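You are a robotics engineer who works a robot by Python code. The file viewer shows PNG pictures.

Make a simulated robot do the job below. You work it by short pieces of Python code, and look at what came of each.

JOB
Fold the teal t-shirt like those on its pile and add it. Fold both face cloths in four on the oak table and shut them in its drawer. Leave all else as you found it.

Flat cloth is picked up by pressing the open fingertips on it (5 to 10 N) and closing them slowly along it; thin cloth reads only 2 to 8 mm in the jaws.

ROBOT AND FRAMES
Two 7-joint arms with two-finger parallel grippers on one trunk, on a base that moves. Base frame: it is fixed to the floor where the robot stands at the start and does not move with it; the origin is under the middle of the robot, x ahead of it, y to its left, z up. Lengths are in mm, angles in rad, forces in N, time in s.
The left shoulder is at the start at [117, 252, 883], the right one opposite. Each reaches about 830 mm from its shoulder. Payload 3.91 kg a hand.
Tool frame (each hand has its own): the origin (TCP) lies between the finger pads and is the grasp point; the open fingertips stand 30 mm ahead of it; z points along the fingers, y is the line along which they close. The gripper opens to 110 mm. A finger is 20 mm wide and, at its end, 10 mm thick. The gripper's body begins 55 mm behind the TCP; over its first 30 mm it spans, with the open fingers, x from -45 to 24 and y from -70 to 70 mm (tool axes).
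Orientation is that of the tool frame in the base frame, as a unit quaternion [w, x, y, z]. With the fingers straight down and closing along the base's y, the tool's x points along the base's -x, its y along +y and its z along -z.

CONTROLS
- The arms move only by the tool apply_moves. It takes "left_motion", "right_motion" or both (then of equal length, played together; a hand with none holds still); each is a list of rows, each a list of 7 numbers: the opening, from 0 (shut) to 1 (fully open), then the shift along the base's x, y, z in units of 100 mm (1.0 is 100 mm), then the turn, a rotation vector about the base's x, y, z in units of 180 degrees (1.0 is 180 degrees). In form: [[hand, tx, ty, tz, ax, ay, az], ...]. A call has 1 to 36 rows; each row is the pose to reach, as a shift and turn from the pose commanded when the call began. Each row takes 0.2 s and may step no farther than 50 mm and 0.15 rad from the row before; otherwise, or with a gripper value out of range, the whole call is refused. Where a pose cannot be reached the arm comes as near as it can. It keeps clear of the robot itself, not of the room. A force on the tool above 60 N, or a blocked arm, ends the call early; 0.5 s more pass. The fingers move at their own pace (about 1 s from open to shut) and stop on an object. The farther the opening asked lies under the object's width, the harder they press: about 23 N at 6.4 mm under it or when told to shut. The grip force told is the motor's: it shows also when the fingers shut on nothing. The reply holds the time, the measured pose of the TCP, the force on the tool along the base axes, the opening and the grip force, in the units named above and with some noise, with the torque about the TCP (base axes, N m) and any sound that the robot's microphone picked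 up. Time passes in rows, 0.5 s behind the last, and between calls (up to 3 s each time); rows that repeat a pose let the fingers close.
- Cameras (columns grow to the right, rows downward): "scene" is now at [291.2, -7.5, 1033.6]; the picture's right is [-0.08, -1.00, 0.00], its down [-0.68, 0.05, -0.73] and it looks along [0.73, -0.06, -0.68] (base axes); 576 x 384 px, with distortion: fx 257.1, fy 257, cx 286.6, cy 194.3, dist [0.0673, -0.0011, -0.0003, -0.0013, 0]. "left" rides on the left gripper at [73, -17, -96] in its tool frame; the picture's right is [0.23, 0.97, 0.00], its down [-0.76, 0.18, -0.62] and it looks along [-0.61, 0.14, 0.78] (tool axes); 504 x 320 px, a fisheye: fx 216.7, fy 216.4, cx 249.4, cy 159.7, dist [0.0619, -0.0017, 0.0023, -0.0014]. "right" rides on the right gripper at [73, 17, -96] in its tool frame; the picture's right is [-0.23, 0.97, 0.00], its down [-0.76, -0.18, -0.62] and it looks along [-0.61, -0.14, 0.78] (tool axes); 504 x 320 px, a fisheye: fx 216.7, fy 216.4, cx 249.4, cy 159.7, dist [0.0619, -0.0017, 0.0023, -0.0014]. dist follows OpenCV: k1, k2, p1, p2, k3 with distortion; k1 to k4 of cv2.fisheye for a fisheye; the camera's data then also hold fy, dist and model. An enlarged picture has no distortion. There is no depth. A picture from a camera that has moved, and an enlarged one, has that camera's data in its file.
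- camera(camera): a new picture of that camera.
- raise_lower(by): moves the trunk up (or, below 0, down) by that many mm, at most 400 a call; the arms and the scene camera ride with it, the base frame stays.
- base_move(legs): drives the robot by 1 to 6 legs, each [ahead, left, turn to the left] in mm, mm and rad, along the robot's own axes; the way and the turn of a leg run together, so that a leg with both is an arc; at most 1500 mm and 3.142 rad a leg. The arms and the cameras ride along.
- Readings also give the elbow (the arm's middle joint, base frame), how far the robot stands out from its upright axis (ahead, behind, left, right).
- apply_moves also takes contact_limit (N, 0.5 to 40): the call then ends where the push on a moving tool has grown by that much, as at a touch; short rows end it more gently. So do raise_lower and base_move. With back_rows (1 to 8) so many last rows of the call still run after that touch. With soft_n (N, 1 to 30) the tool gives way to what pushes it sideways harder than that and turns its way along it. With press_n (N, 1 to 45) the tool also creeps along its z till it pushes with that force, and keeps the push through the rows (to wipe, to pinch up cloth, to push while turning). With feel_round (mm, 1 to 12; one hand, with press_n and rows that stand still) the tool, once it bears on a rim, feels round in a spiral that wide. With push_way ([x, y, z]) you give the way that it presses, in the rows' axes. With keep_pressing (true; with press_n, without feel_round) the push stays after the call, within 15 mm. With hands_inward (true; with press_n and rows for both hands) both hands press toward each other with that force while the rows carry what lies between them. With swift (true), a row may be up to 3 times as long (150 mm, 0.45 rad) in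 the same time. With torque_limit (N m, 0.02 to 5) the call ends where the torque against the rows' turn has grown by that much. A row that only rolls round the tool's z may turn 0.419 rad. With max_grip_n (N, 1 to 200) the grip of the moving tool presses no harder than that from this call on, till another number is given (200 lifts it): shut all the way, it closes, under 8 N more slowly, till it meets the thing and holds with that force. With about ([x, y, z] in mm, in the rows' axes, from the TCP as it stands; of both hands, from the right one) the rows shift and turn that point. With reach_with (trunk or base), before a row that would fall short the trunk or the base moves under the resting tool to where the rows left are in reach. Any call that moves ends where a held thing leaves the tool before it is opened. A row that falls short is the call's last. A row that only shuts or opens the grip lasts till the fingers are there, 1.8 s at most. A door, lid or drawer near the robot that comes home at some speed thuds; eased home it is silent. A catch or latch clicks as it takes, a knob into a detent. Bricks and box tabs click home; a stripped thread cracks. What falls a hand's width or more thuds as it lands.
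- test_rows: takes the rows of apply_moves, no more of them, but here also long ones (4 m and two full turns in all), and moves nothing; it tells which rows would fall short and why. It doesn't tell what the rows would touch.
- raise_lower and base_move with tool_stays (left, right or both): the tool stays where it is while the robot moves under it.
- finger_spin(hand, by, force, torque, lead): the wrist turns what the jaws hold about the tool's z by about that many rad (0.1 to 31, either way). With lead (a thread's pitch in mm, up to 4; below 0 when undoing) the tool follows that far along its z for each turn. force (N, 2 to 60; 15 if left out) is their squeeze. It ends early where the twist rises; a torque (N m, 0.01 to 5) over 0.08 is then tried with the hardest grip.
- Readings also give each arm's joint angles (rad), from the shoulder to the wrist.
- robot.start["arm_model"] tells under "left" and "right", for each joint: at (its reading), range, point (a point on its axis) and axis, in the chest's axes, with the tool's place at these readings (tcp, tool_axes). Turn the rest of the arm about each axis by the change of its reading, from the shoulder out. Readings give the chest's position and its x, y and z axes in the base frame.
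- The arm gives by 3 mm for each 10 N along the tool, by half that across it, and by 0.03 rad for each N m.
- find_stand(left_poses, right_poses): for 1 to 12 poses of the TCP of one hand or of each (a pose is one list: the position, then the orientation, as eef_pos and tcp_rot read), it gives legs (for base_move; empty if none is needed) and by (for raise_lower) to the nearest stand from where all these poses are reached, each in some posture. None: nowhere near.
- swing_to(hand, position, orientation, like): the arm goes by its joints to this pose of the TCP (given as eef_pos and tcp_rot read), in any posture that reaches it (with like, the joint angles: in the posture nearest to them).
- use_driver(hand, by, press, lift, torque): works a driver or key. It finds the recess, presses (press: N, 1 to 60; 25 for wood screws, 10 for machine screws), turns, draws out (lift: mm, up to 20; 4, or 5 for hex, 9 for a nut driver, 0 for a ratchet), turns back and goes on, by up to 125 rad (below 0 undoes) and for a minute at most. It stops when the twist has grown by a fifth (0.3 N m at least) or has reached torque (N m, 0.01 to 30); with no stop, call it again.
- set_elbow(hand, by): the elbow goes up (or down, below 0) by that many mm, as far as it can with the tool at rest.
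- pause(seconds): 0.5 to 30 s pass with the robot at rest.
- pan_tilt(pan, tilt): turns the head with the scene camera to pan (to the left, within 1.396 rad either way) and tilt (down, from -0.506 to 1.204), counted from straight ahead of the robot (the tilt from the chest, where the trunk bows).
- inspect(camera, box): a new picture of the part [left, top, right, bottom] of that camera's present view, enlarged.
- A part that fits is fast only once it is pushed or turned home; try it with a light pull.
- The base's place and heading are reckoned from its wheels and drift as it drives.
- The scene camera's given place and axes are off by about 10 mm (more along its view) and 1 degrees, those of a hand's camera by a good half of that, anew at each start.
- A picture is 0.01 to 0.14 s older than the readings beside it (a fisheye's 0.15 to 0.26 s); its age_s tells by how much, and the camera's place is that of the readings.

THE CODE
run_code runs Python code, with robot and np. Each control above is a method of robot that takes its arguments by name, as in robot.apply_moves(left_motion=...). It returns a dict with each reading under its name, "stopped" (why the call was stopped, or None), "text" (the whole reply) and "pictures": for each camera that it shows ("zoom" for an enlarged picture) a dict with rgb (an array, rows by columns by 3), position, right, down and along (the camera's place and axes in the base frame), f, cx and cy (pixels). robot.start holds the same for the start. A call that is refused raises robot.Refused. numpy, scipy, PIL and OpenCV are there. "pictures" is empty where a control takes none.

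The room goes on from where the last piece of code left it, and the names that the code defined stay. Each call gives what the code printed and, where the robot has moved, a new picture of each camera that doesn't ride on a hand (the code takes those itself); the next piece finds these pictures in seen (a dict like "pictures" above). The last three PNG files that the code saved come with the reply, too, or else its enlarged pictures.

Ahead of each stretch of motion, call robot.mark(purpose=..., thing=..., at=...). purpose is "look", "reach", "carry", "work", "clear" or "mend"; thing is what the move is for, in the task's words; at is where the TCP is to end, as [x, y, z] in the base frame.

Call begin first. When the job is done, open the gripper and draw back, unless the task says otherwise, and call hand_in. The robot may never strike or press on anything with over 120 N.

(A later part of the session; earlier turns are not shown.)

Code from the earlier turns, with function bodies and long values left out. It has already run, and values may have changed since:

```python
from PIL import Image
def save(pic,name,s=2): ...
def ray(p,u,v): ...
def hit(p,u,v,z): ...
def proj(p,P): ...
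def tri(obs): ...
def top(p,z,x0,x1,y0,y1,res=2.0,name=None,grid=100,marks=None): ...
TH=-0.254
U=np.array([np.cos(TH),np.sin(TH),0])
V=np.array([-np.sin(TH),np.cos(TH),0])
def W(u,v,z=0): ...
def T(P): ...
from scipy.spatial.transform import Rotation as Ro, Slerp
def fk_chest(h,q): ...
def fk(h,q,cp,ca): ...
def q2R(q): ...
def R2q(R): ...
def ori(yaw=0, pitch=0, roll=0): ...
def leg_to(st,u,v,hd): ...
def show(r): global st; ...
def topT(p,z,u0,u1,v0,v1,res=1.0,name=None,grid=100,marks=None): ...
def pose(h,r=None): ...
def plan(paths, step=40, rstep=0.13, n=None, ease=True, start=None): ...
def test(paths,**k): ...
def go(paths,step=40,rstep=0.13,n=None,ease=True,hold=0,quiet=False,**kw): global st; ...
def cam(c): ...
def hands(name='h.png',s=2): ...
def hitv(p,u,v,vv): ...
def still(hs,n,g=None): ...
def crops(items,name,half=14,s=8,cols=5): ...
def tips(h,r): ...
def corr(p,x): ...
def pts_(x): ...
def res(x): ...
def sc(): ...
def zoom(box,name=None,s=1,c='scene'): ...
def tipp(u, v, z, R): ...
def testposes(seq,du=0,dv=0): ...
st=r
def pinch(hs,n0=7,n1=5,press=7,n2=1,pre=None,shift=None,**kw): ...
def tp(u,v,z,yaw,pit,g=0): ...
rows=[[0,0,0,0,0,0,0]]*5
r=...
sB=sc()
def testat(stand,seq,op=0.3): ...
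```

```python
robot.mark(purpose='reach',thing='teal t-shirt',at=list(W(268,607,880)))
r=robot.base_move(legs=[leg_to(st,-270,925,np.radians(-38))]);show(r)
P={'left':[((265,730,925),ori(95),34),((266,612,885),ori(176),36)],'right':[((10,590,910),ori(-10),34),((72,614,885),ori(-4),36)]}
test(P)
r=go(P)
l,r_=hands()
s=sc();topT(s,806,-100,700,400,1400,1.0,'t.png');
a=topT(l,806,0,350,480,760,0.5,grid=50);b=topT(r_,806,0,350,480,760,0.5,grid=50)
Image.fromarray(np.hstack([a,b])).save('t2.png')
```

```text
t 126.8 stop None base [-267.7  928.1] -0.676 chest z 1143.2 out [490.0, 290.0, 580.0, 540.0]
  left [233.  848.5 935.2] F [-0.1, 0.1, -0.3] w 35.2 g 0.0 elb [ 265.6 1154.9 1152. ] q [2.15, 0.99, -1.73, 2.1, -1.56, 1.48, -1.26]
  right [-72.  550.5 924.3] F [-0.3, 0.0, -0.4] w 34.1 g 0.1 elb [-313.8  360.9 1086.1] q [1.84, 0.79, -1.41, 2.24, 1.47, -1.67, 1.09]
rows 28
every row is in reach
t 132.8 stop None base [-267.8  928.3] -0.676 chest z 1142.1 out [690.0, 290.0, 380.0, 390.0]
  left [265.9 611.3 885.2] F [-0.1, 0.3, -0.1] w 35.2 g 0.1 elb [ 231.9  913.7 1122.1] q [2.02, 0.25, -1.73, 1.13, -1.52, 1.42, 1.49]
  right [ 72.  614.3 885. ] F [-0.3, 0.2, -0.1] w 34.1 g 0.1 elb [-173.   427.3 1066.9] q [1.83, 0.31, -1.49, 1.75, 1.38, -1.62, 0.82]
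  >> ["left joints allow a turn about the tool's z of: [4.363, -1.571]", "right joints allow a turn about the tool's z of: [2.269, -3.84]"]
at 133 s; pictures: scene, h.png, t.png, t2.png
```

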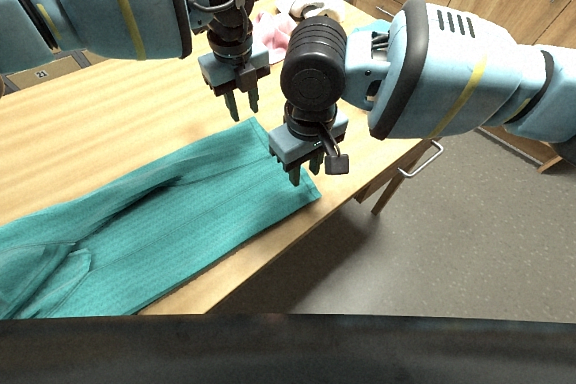

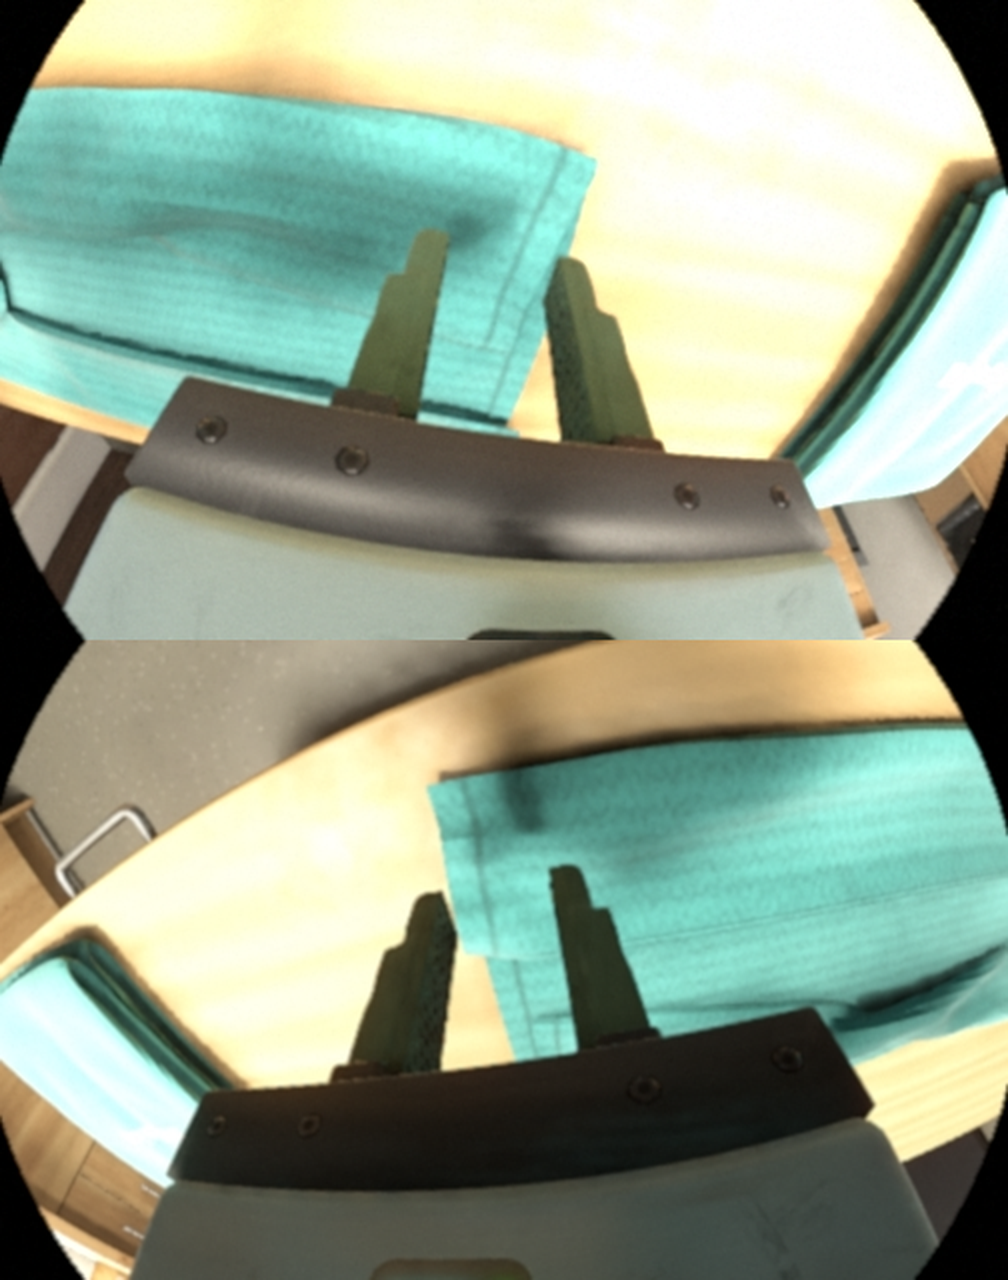

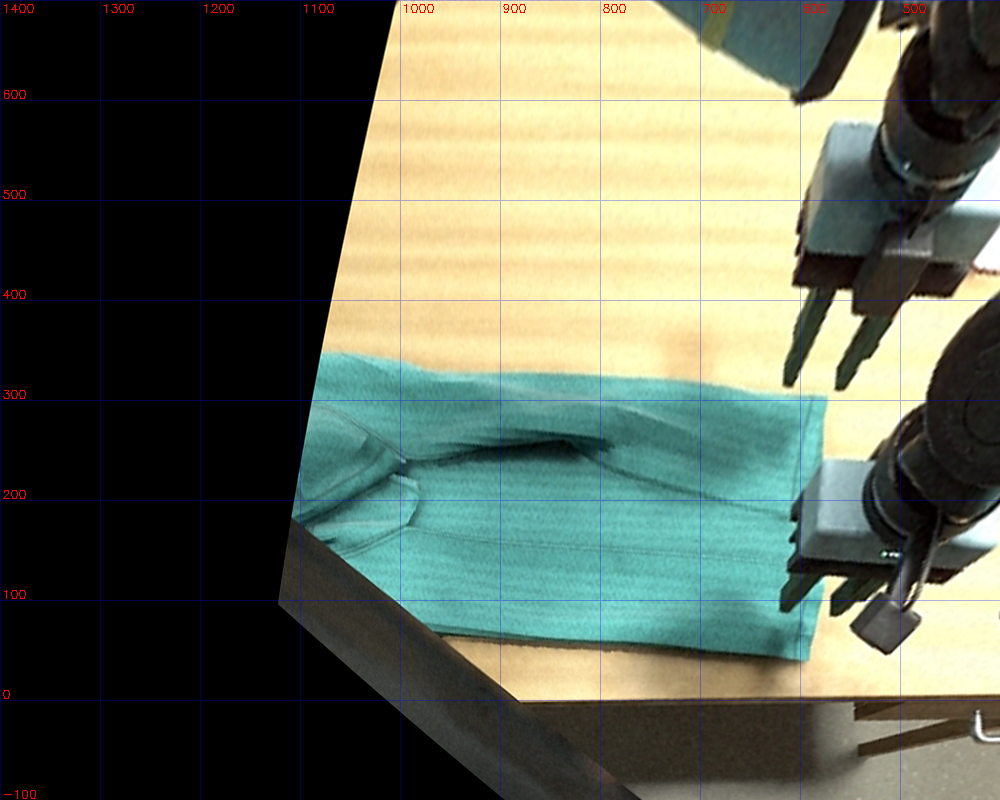

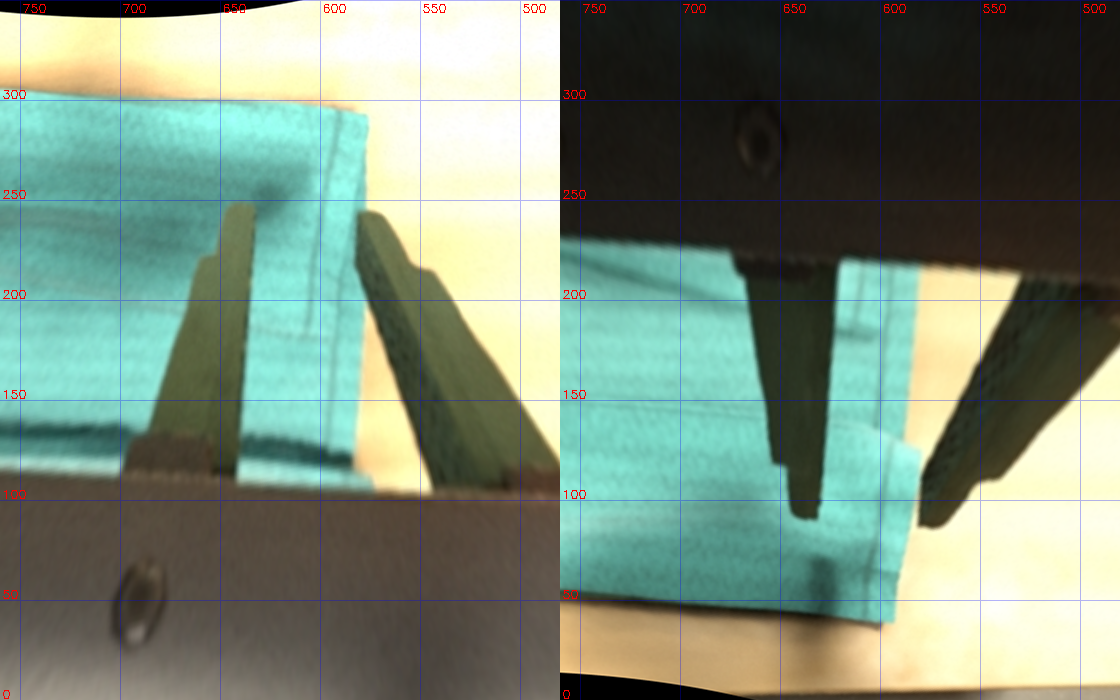

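```python
robot.mark(purpose='reach',thing='teal t-shirt',at=list(W(262,607,833)))
r=go({'left':[((262,607,840),ori(177),38)],'right':[((72,618,843),ori(-5),38)]},step=24,quiet=True)
robot.mark(purpose='work',thing='teal t-shirt',at=list(W(262,607,832)))
r=pinch(['left','right'],n0=8,n1=6,n2=2)
l,r_=hands()
```

```text
t 142.4 stop None base [-267.8  928.3] -0.676 chest z 1142.1 out [680.0, 290.0, 370.0, 380.0]
  left [261.4 607.3 829.2] F [-1.1, 0.0, 7.2] w 4.4 g 22.7 elb [ 224.4  906.8 1090.9] q [1.93, 0.22, -1.76, 1.08, -1.57, 1.33, 1.49]
  right [ 71.5 618.8 835.7] F [-0.3, -1.0, 6.4] w 5.3 g 5.2 elb [-176.5  433.7 1038. ] q [1.75, 0.31, -1.54, 1.72, 1.27, -1.55, 0.83]
  >> ["left joints allow a turn about the tool's z of: [4.363, -1.396]", "right joints allow a turn about the tool's z of: [2.443, -3.84]"]
at 142 s; pictures: scene, h.png
```

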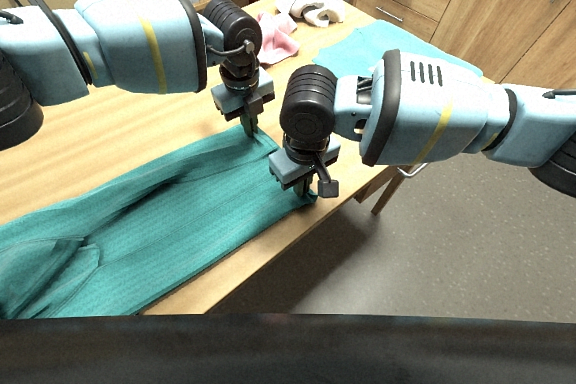

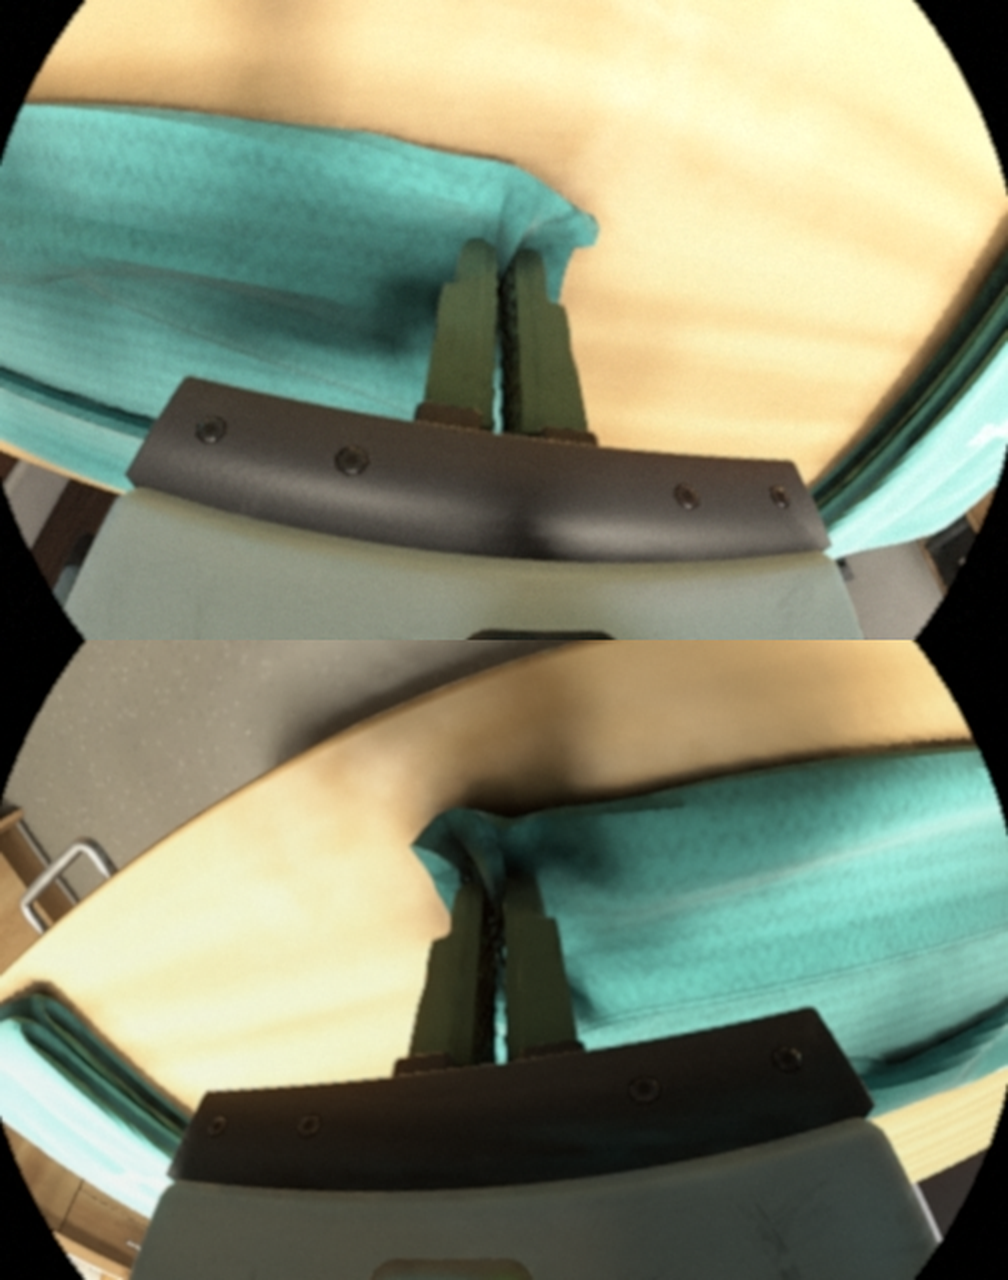

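```python
robot.mark(purpose='work',thing='teal t-shirt',at=list(W(268,700,1060)))
r=go({'left':[((263,630,905),None,0)],'right':[((73,642,910),None,0)]},step=22)
za=zoom([170,40,400,240],'z1.png',2)
l,r_=hands()
```

```text
t 143.9 stop None base [-267.8  928.3] -0.676 chest z 1142.1 out [670.0, 290.0, 400.0, 370.0]
  left [263.1 630.3 902.2] F [-0.1, 0.4, -0.3] w 4.2 g 23.0 elb [ 243.9  936.5 1131.2] q [2.05, 0.33, -1.71, 1.26, -1.52, 1.44, 1.55]
  right [ 72.9 641.9 906.7] F [-0.2, -0.1, -0.6] w 4.2 g 2.3 elb [-158.4  439.4 1068.1] q [1.84, 0.26, -1.44, 1.78, 1.38, -1.68, 0.91]
  >> ["left joints allow a turn about the tool's z of: [4.538, -1.396]", "right joints allow a turn about the tool's z of: [2.094, -3.84]"]
at 145 s; pictures: scene, z1.png, h.png
```

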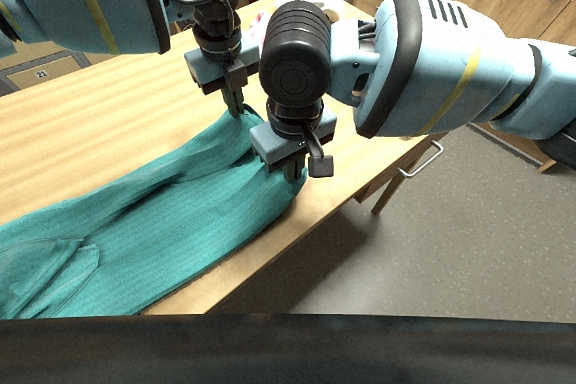

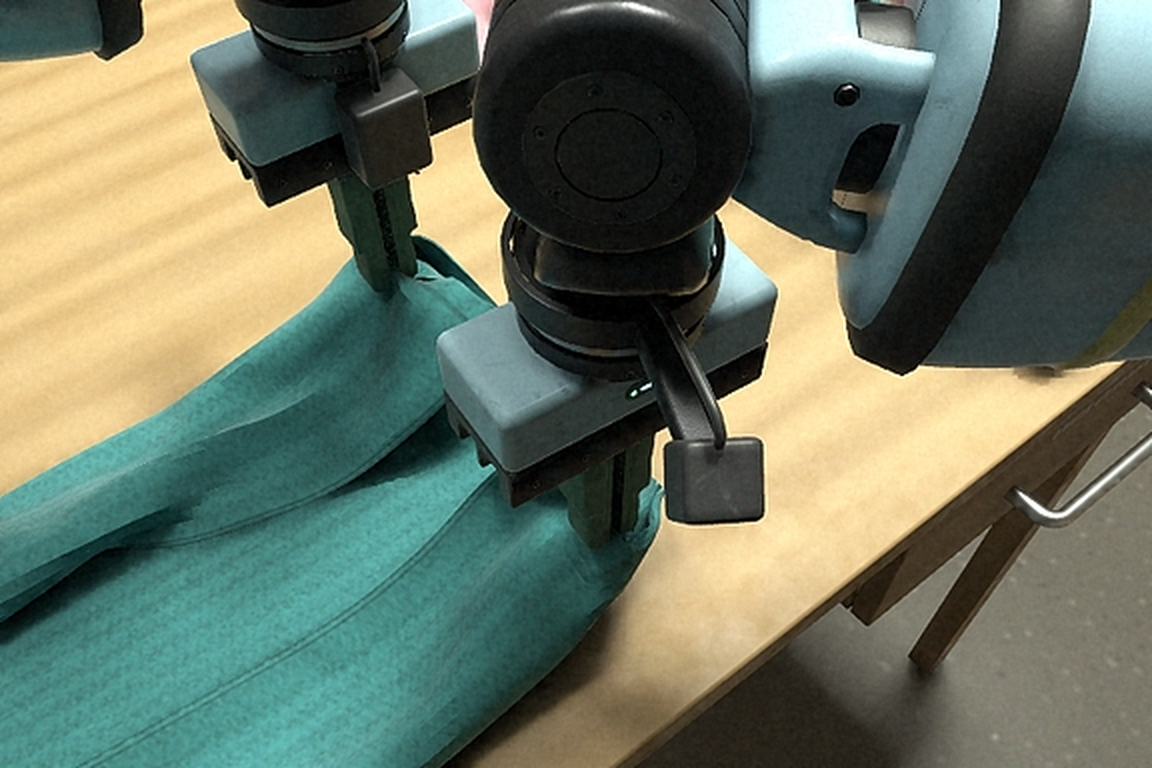

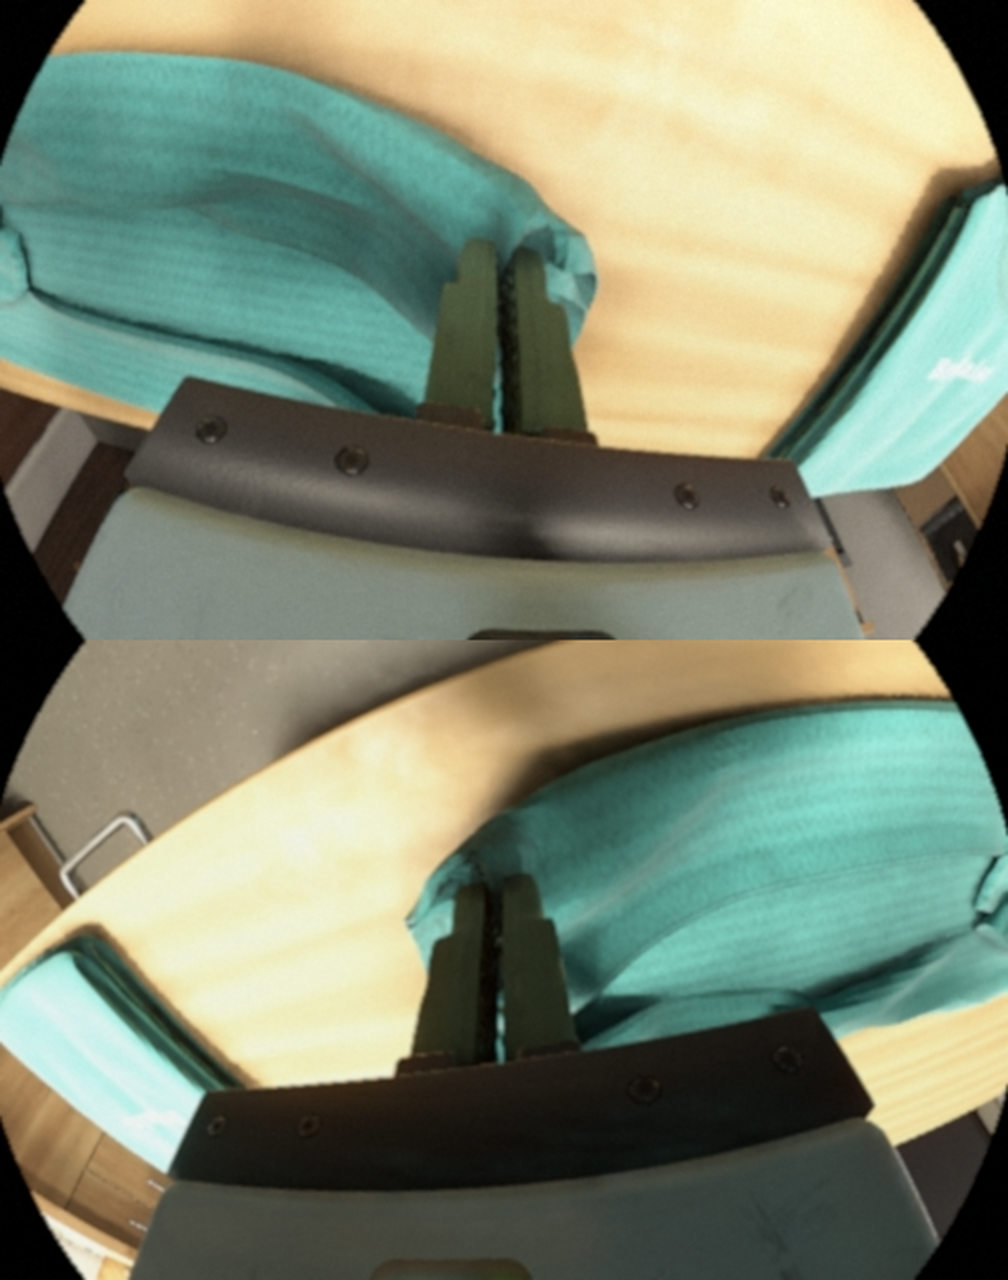

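```python
zl=zoom([160,60,360,230],'z1.png',2,c='left')
zr=zoom([160,60,360,230],'z2.png',2,c='right')
za=zoom([215,95,320,200],'z3.png',2)
```

```text
at 145 s; pictures: z1.png, z2.png, z3.png
```

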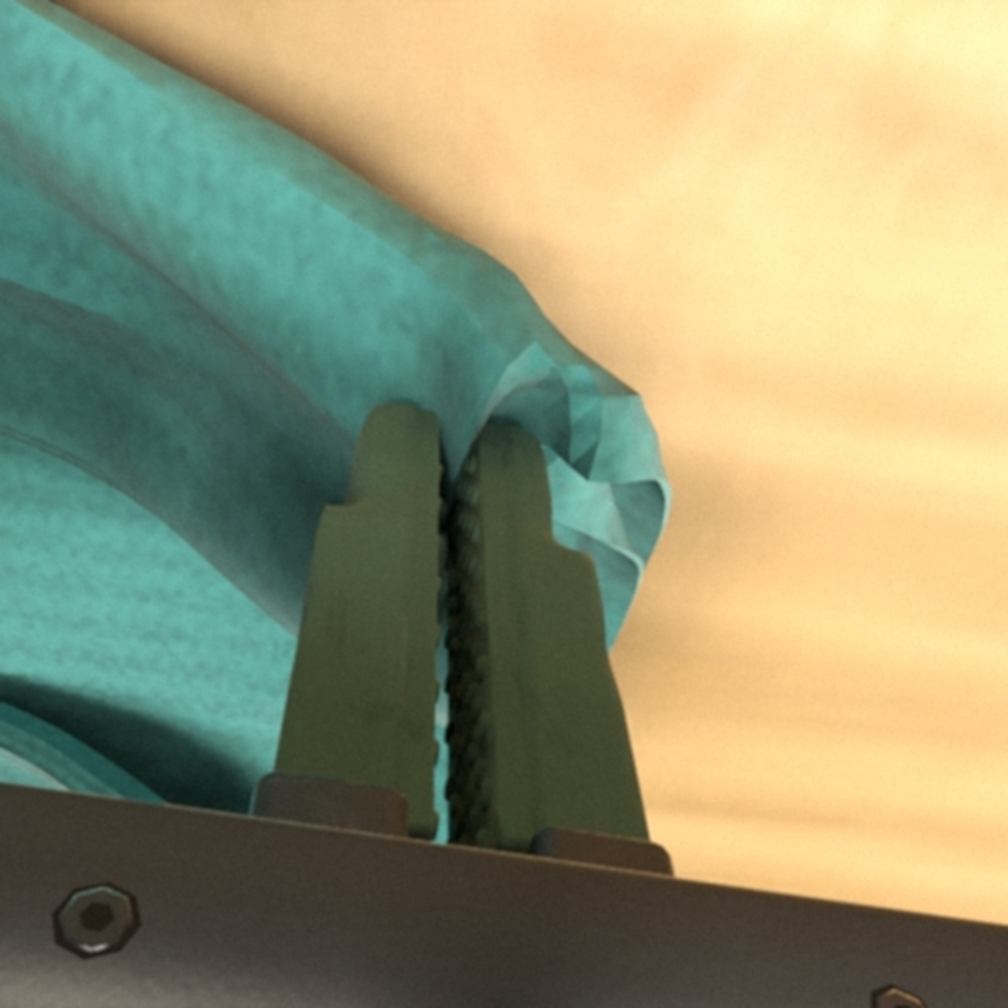

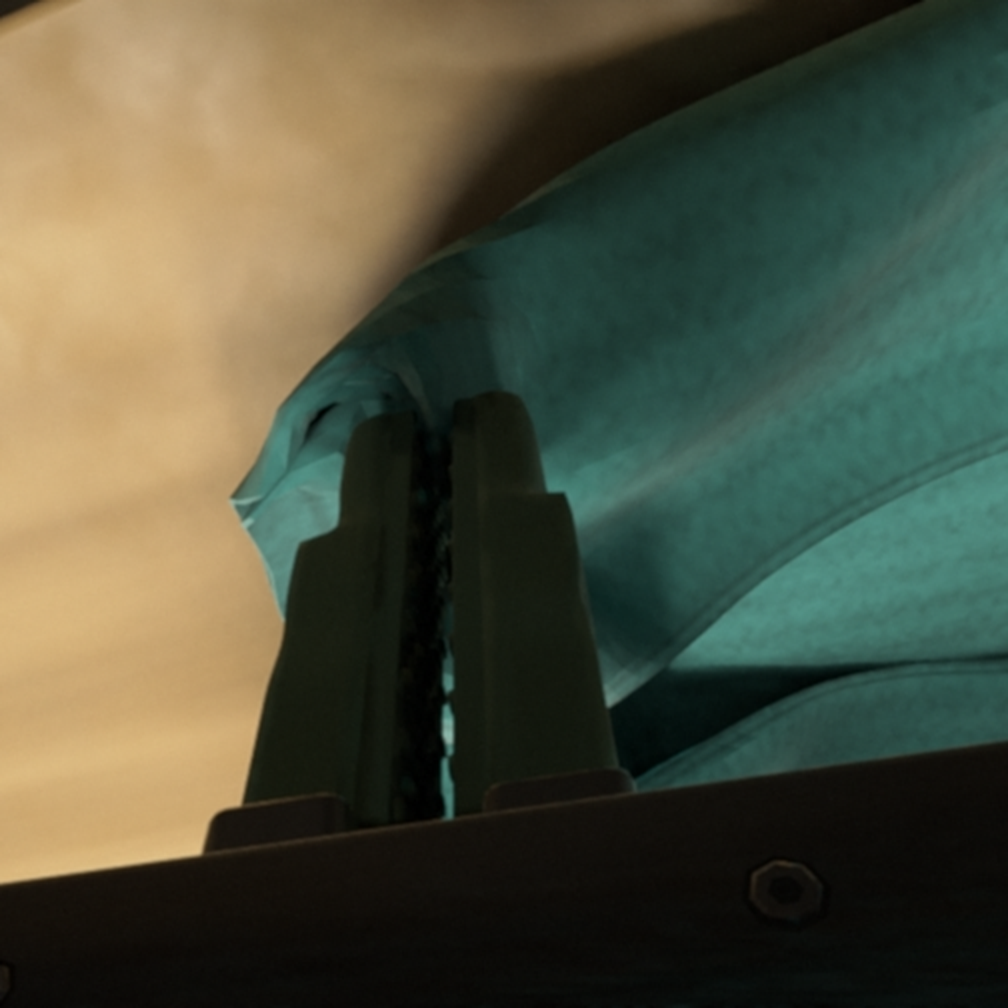

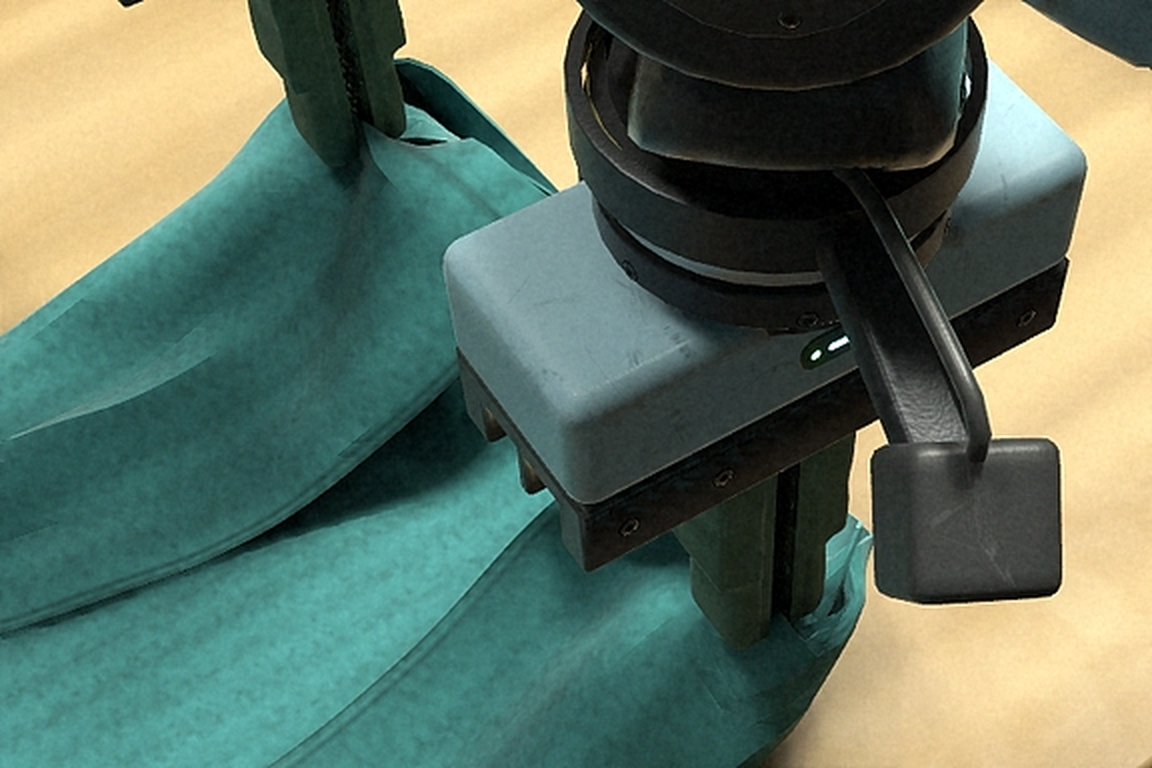

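```python
robot.mark(purpose='mend',thing='teal t-shirt',at=list(W(285,590,880)))
r=go({'left':[((263,612,865),None,0),((263,603,837),None,0)],'right':[((71,624,870),None,0),((70,614,843),None,0)]},step=20,quiet=True)
r=go({'left':[((263,603,835),None,36)],'right':[((70,614,841),None,36)]},n=2,ease=False,quiet=True)
P={'left':[((266,602,870),ori(168),34),((278,600,885),ori(86),32)],'right':[((66,612,875),ori(4),34),((58,610,885),ori(86),32)]}
test(P);r=go(P)
l,r_=hands()
s=sc();topT(s,806,-100,700,400,1400,1.0,'t.png');
a=topT(l,806,0,350,480,760,0.5,grid=50);b=topT(r_,806,0,350,480,760,0.5,grid=50)
Image.fromarray(np.hstack([a,b])).save('t2.png')
```

```text
rows 15
every row is in reach
t 150.5 stop None base [-267.8  928.3] -0.676 chest z 1142.4 out [710.0, 290.0, 360.0, 400.0]
  left [278.2 599.3 885. ] F [-0.6, 0.3, -0.1] w 33.0 g 0.0 elb [ 223.8  901.3 1112.8] q [1.99, 0.21, -1.68, 1.02, -1.55, 1.44, -0.15]
  right [ 58.7 609.  884.9] F [-0.2, -0.1, -0.4] w 33.2 g 0.1 elb [-182.5  416.7 1081.9] q [1.88, 0.36, -1.56, 1.8, 1.42, -1.57, -0.74]
  >> ["left joints allow a turn about the tool's z of: [2.793, -3.142]", "right joints allow a turn about the tool's z of: [3.84, -2.269]"]
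at 151 s; pictures: scene, h.png, t.png, t2.png
```

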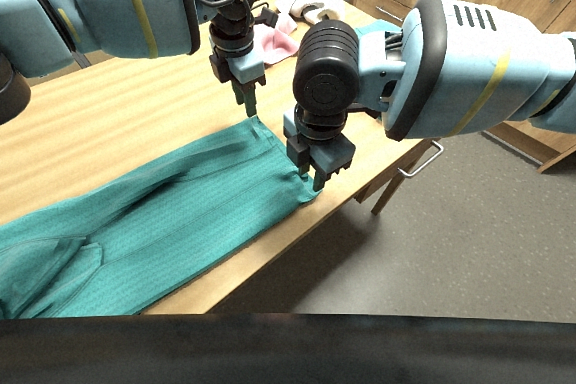

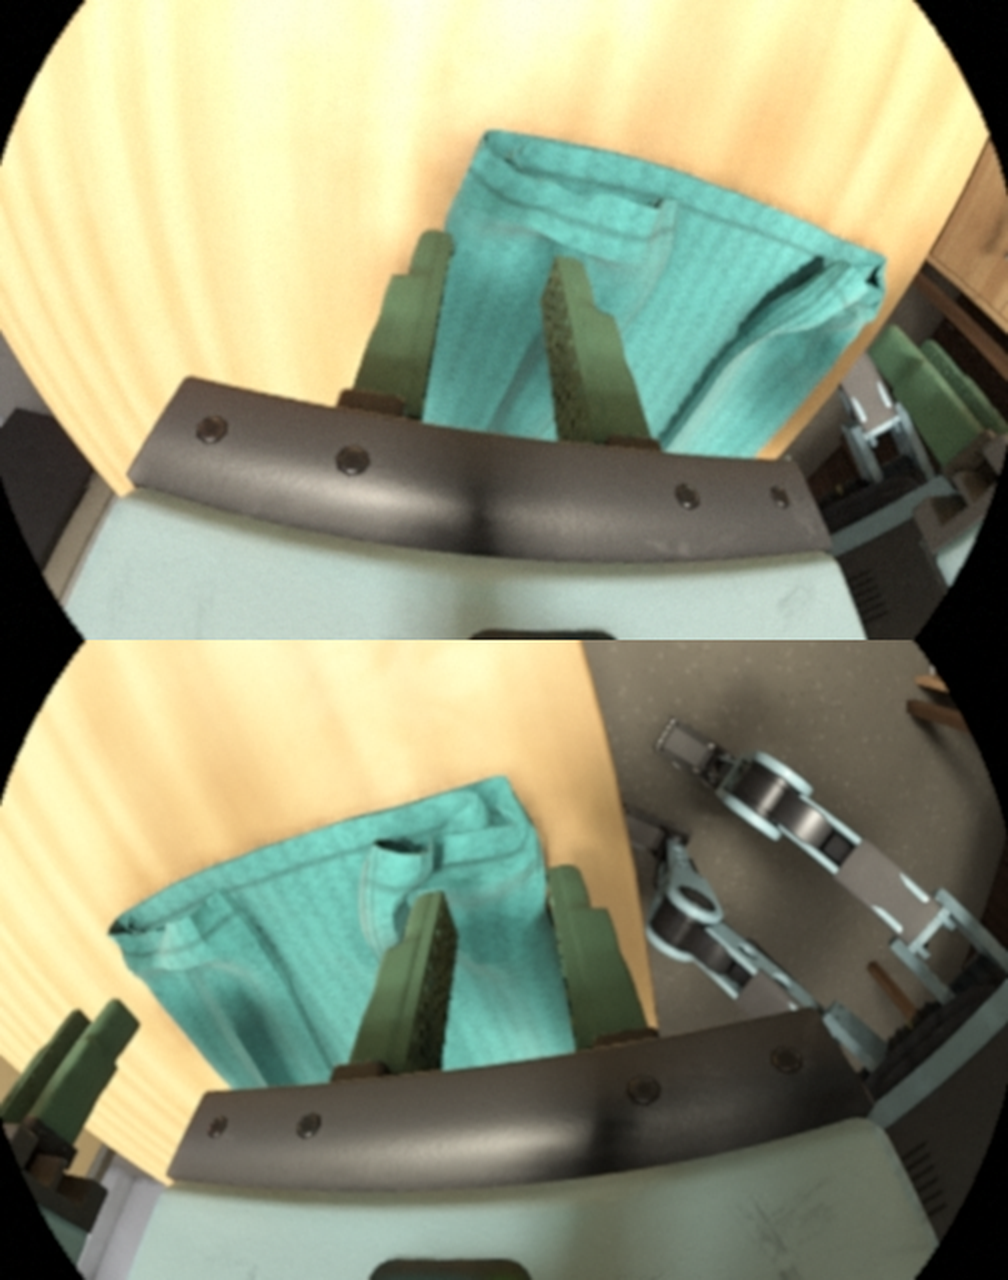

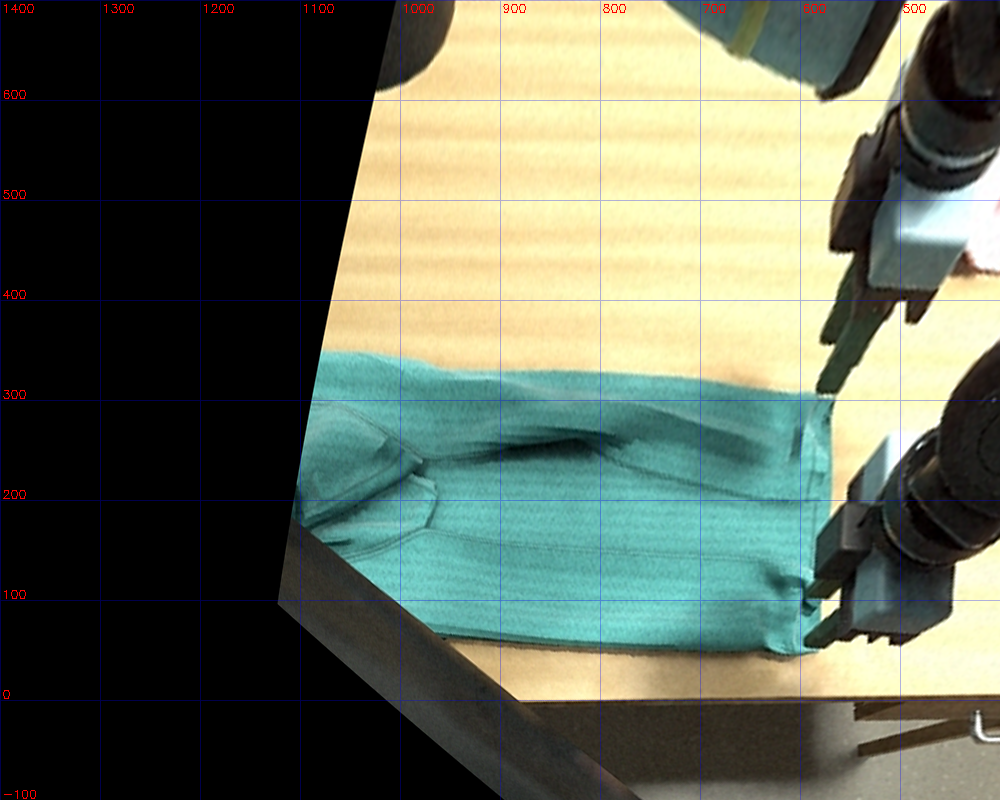

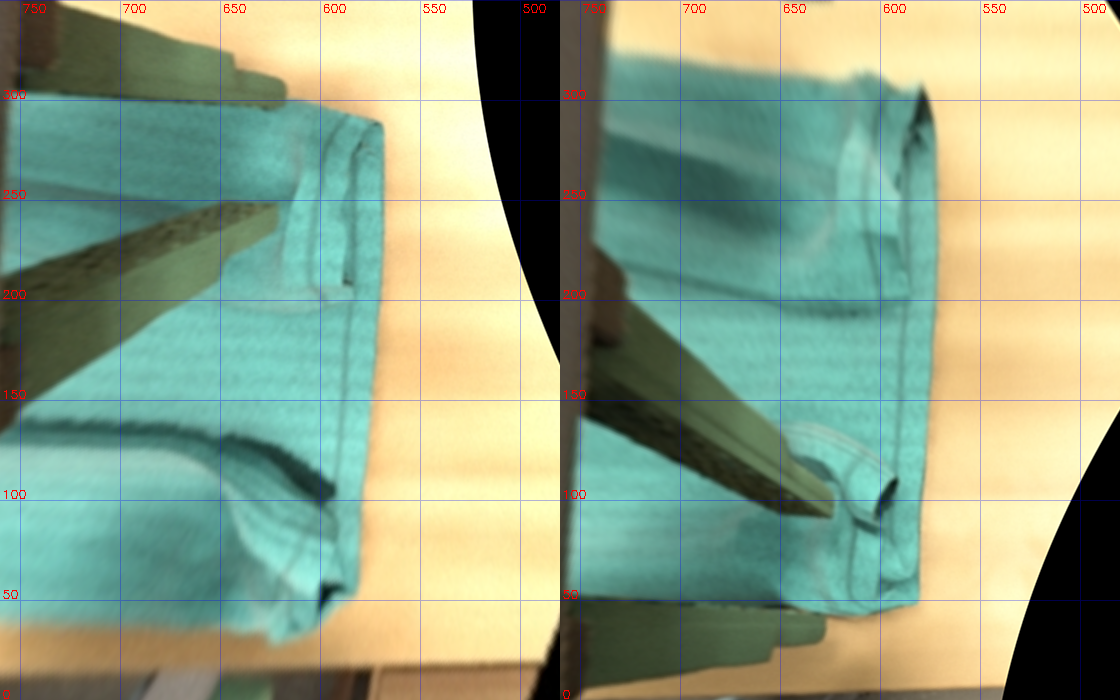

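```python
robot.mark(purpose='reach',thing='teal t-shirt',at=list(W(273,582,832)))
P={'left':[((274,583,860),ori(86),30),((273,582,840),ori(86),30)],'right':[((66,594,862),ori(86),30),((66,594,843),ori(86),30)]}
test(P,step=22);r=go(P,step=22,quiet=True)
robot.mark(purpose='work',thing='teal t-shirt',at=list(W(265,582,830)))
r=pinch(['left','right'],n0=8,n1=5,n2=2,press=8,shift={'left':(-7,0),'right':(7,0)})
zl=zoom([160,60,360,230],c='left');zr=zoom([160,60,360,230],c='right')
Image.fromarray(np.hstack([zl['rgb'],zr['rgb']])).save('z1.png')
```

```text
rows 3
every row is in reach
t 154.8 stop None base [-267.8  928.3] -0.676 chest z 1142.7 out [710.0, 290.0, 330.0, 400.0]
  left [265.8 582.3 828.8] F [2.0, -0.5, 8.1] w 3.7 g 2.9 elb [ 202.5  876.1 1082. ] q [1.9, 0.11, -1.71, 0.87, -1.59, 1.37, -0.19]
  right [ 72.1 595.2 835.9] F [-1.7, 0.0, 8.3] w 3.1 g 22.8 elb [-181.1  423.3 1059.9] q [1.82, 0.34, -1.61, 1.7, 1.34, -1.48, -0.8]
  >> ["left joints allow a turn about the tool's z of: [2.793, -3.142]", "right joints allow a turn about the tool's z of: [4.014, -2.094]"]
at 155 s; pictures: scene, z1.png
```

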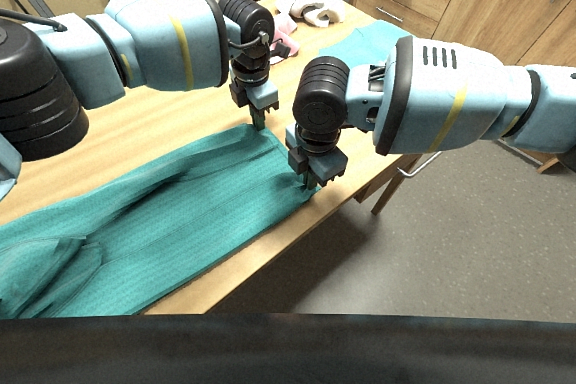

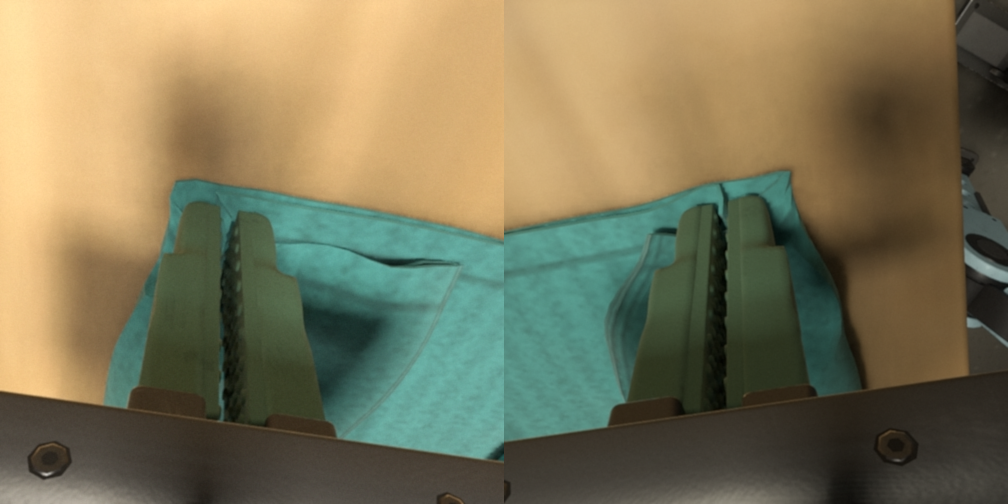

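```python
robot.mark(purpose='work',thing='teal t-shirt',at=list(W(270,640,1060)))
r=go({'left':[((266,600,915),None,0)],'right':[((74,613,921),None,0)]},step=24)
zl=zoom([130,30,390,230],c='left');zr=zoom([130,30,390,230],c='right')
Image.fromarray(np.hstack([zl['rgb'],zr['rgb']])).save('z1.png')
za=zoom([170,40,400,240],'z2.png',2)
```

```text
t 156.3 stop None base [-267.8  928.3] -0.676 chest z 1142.4 out [700.0, 290.0, 370.0, 380.0]
  left [266.1 599.9 911.2] F [0.0, 0.2, -0.6] w 2.2 g 22.9 elb [ 226.2  904.1 1126.9] q [2.03, 0.22, -1.66, 1.08, -1.54, 1.49, -0.1]
  right [ 74.2 612.1 918. ] F [-0.2, -0.3, -0.7] w 2.9 g 22.7 elb [-169.8  423.9 1097. ] q [1.93, 0.32, -1.51, 1.76, 1.46, -1.62, -0.74]
  >> ["left joints allow a turn about the tool's z of: [2.793, -3.142]", "right joints allow a turn about the tool's z of: [3.84, -2.269]"]
at 156 s; pictures: scene, z1.png, z2.png
```

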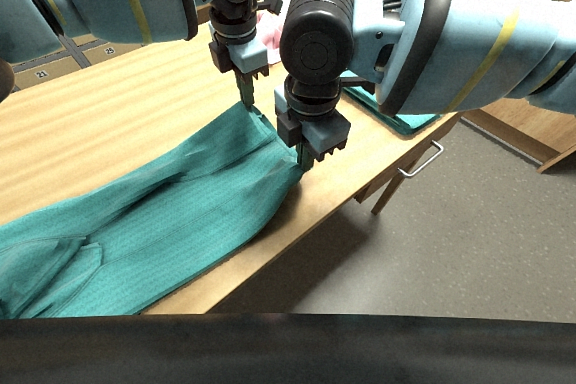

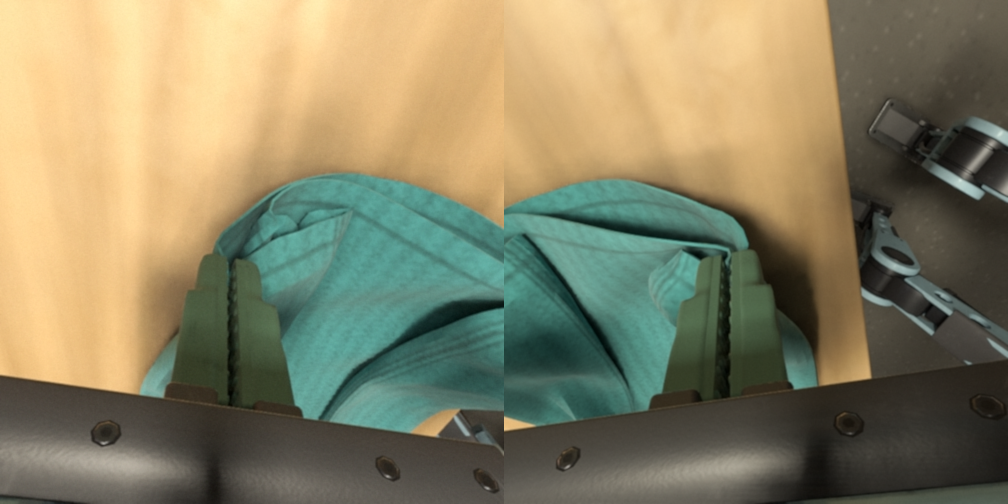

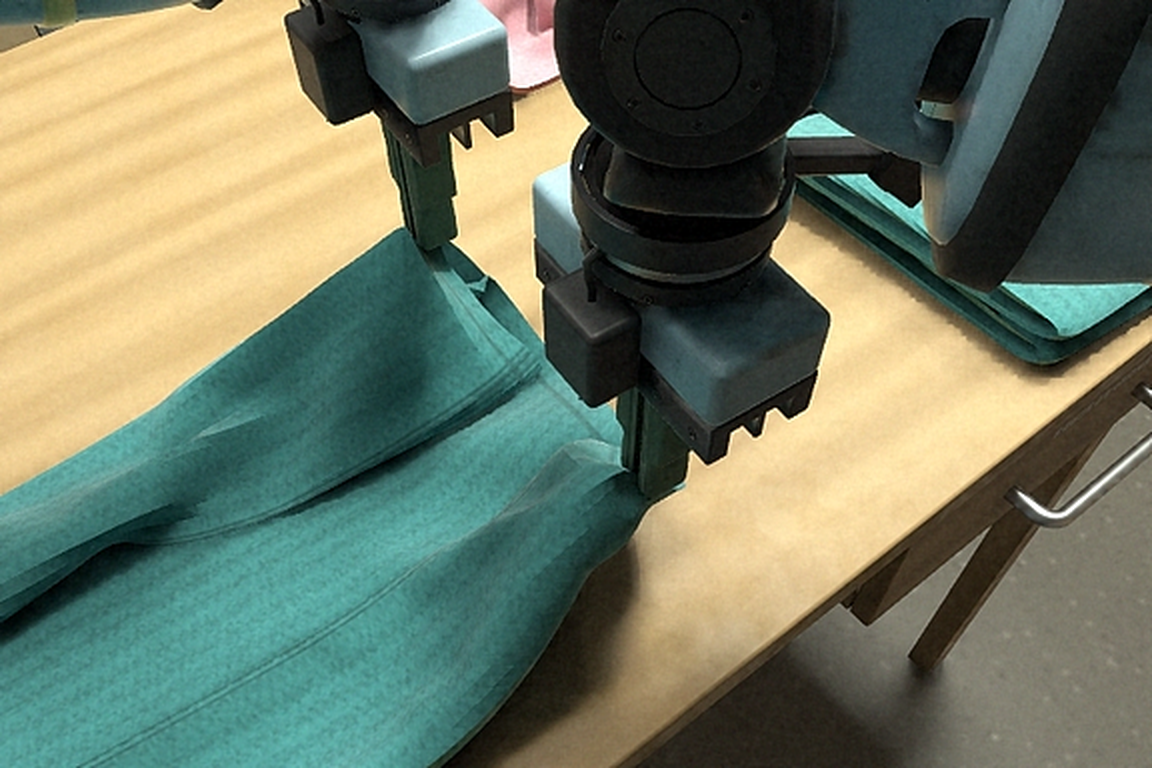

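```python
P={'left':[((285,622,980),ori(86,0,0),0),((299,650,1055),ori(86,0,-8),0)],'right':[((58,636,985),ori(86,0,0),0),((47,666,1061),ori(86,0,-8),0)]}
test(P,step=28)
r=go(P,step=28)
zl=zoom([130,30,390,230],c='left');zr=zoom([130,30,390,230],c='right')
Image.fromarray(np.hstack([zl['rgb'],zr['rgb']])).save('z1.png')
topT(sc(),806,-100,700,400,1400,1.0,'t.png');
```

```text
rows 7
every row is in reach
t 158.4 stop None base [-267.8  928.3] -0.676 chest z 1140.9 out [680.0, 290.0, 440.0, 350.0]
  left [ 299.   649.6 1054.9] F [-0.2, 0.5, -0.8] w 2.2 g 23.2 elb [ 254.8  977.5 1188.8] q [2.22, 0.45, -1.52, 1.28, -1.44, 1.6, -0.12]
  right [  47.1  665.8 1059.9] F [-0.1, -0.3, -0.6] w 2.9 g 23.1 elb [-150.3  456.  1223.9] q [2.32, 0.21, -1.5, 1.83, 1.79, -1.73, -0.54]
  >> ["left joints allow a turn about the tool's z of: [2.793, -3.142]", "right joints allow a turn about the tool's z of: [3.665, -2.443]"]
at 159 s; pictures: scene, z1.png, t.png
```

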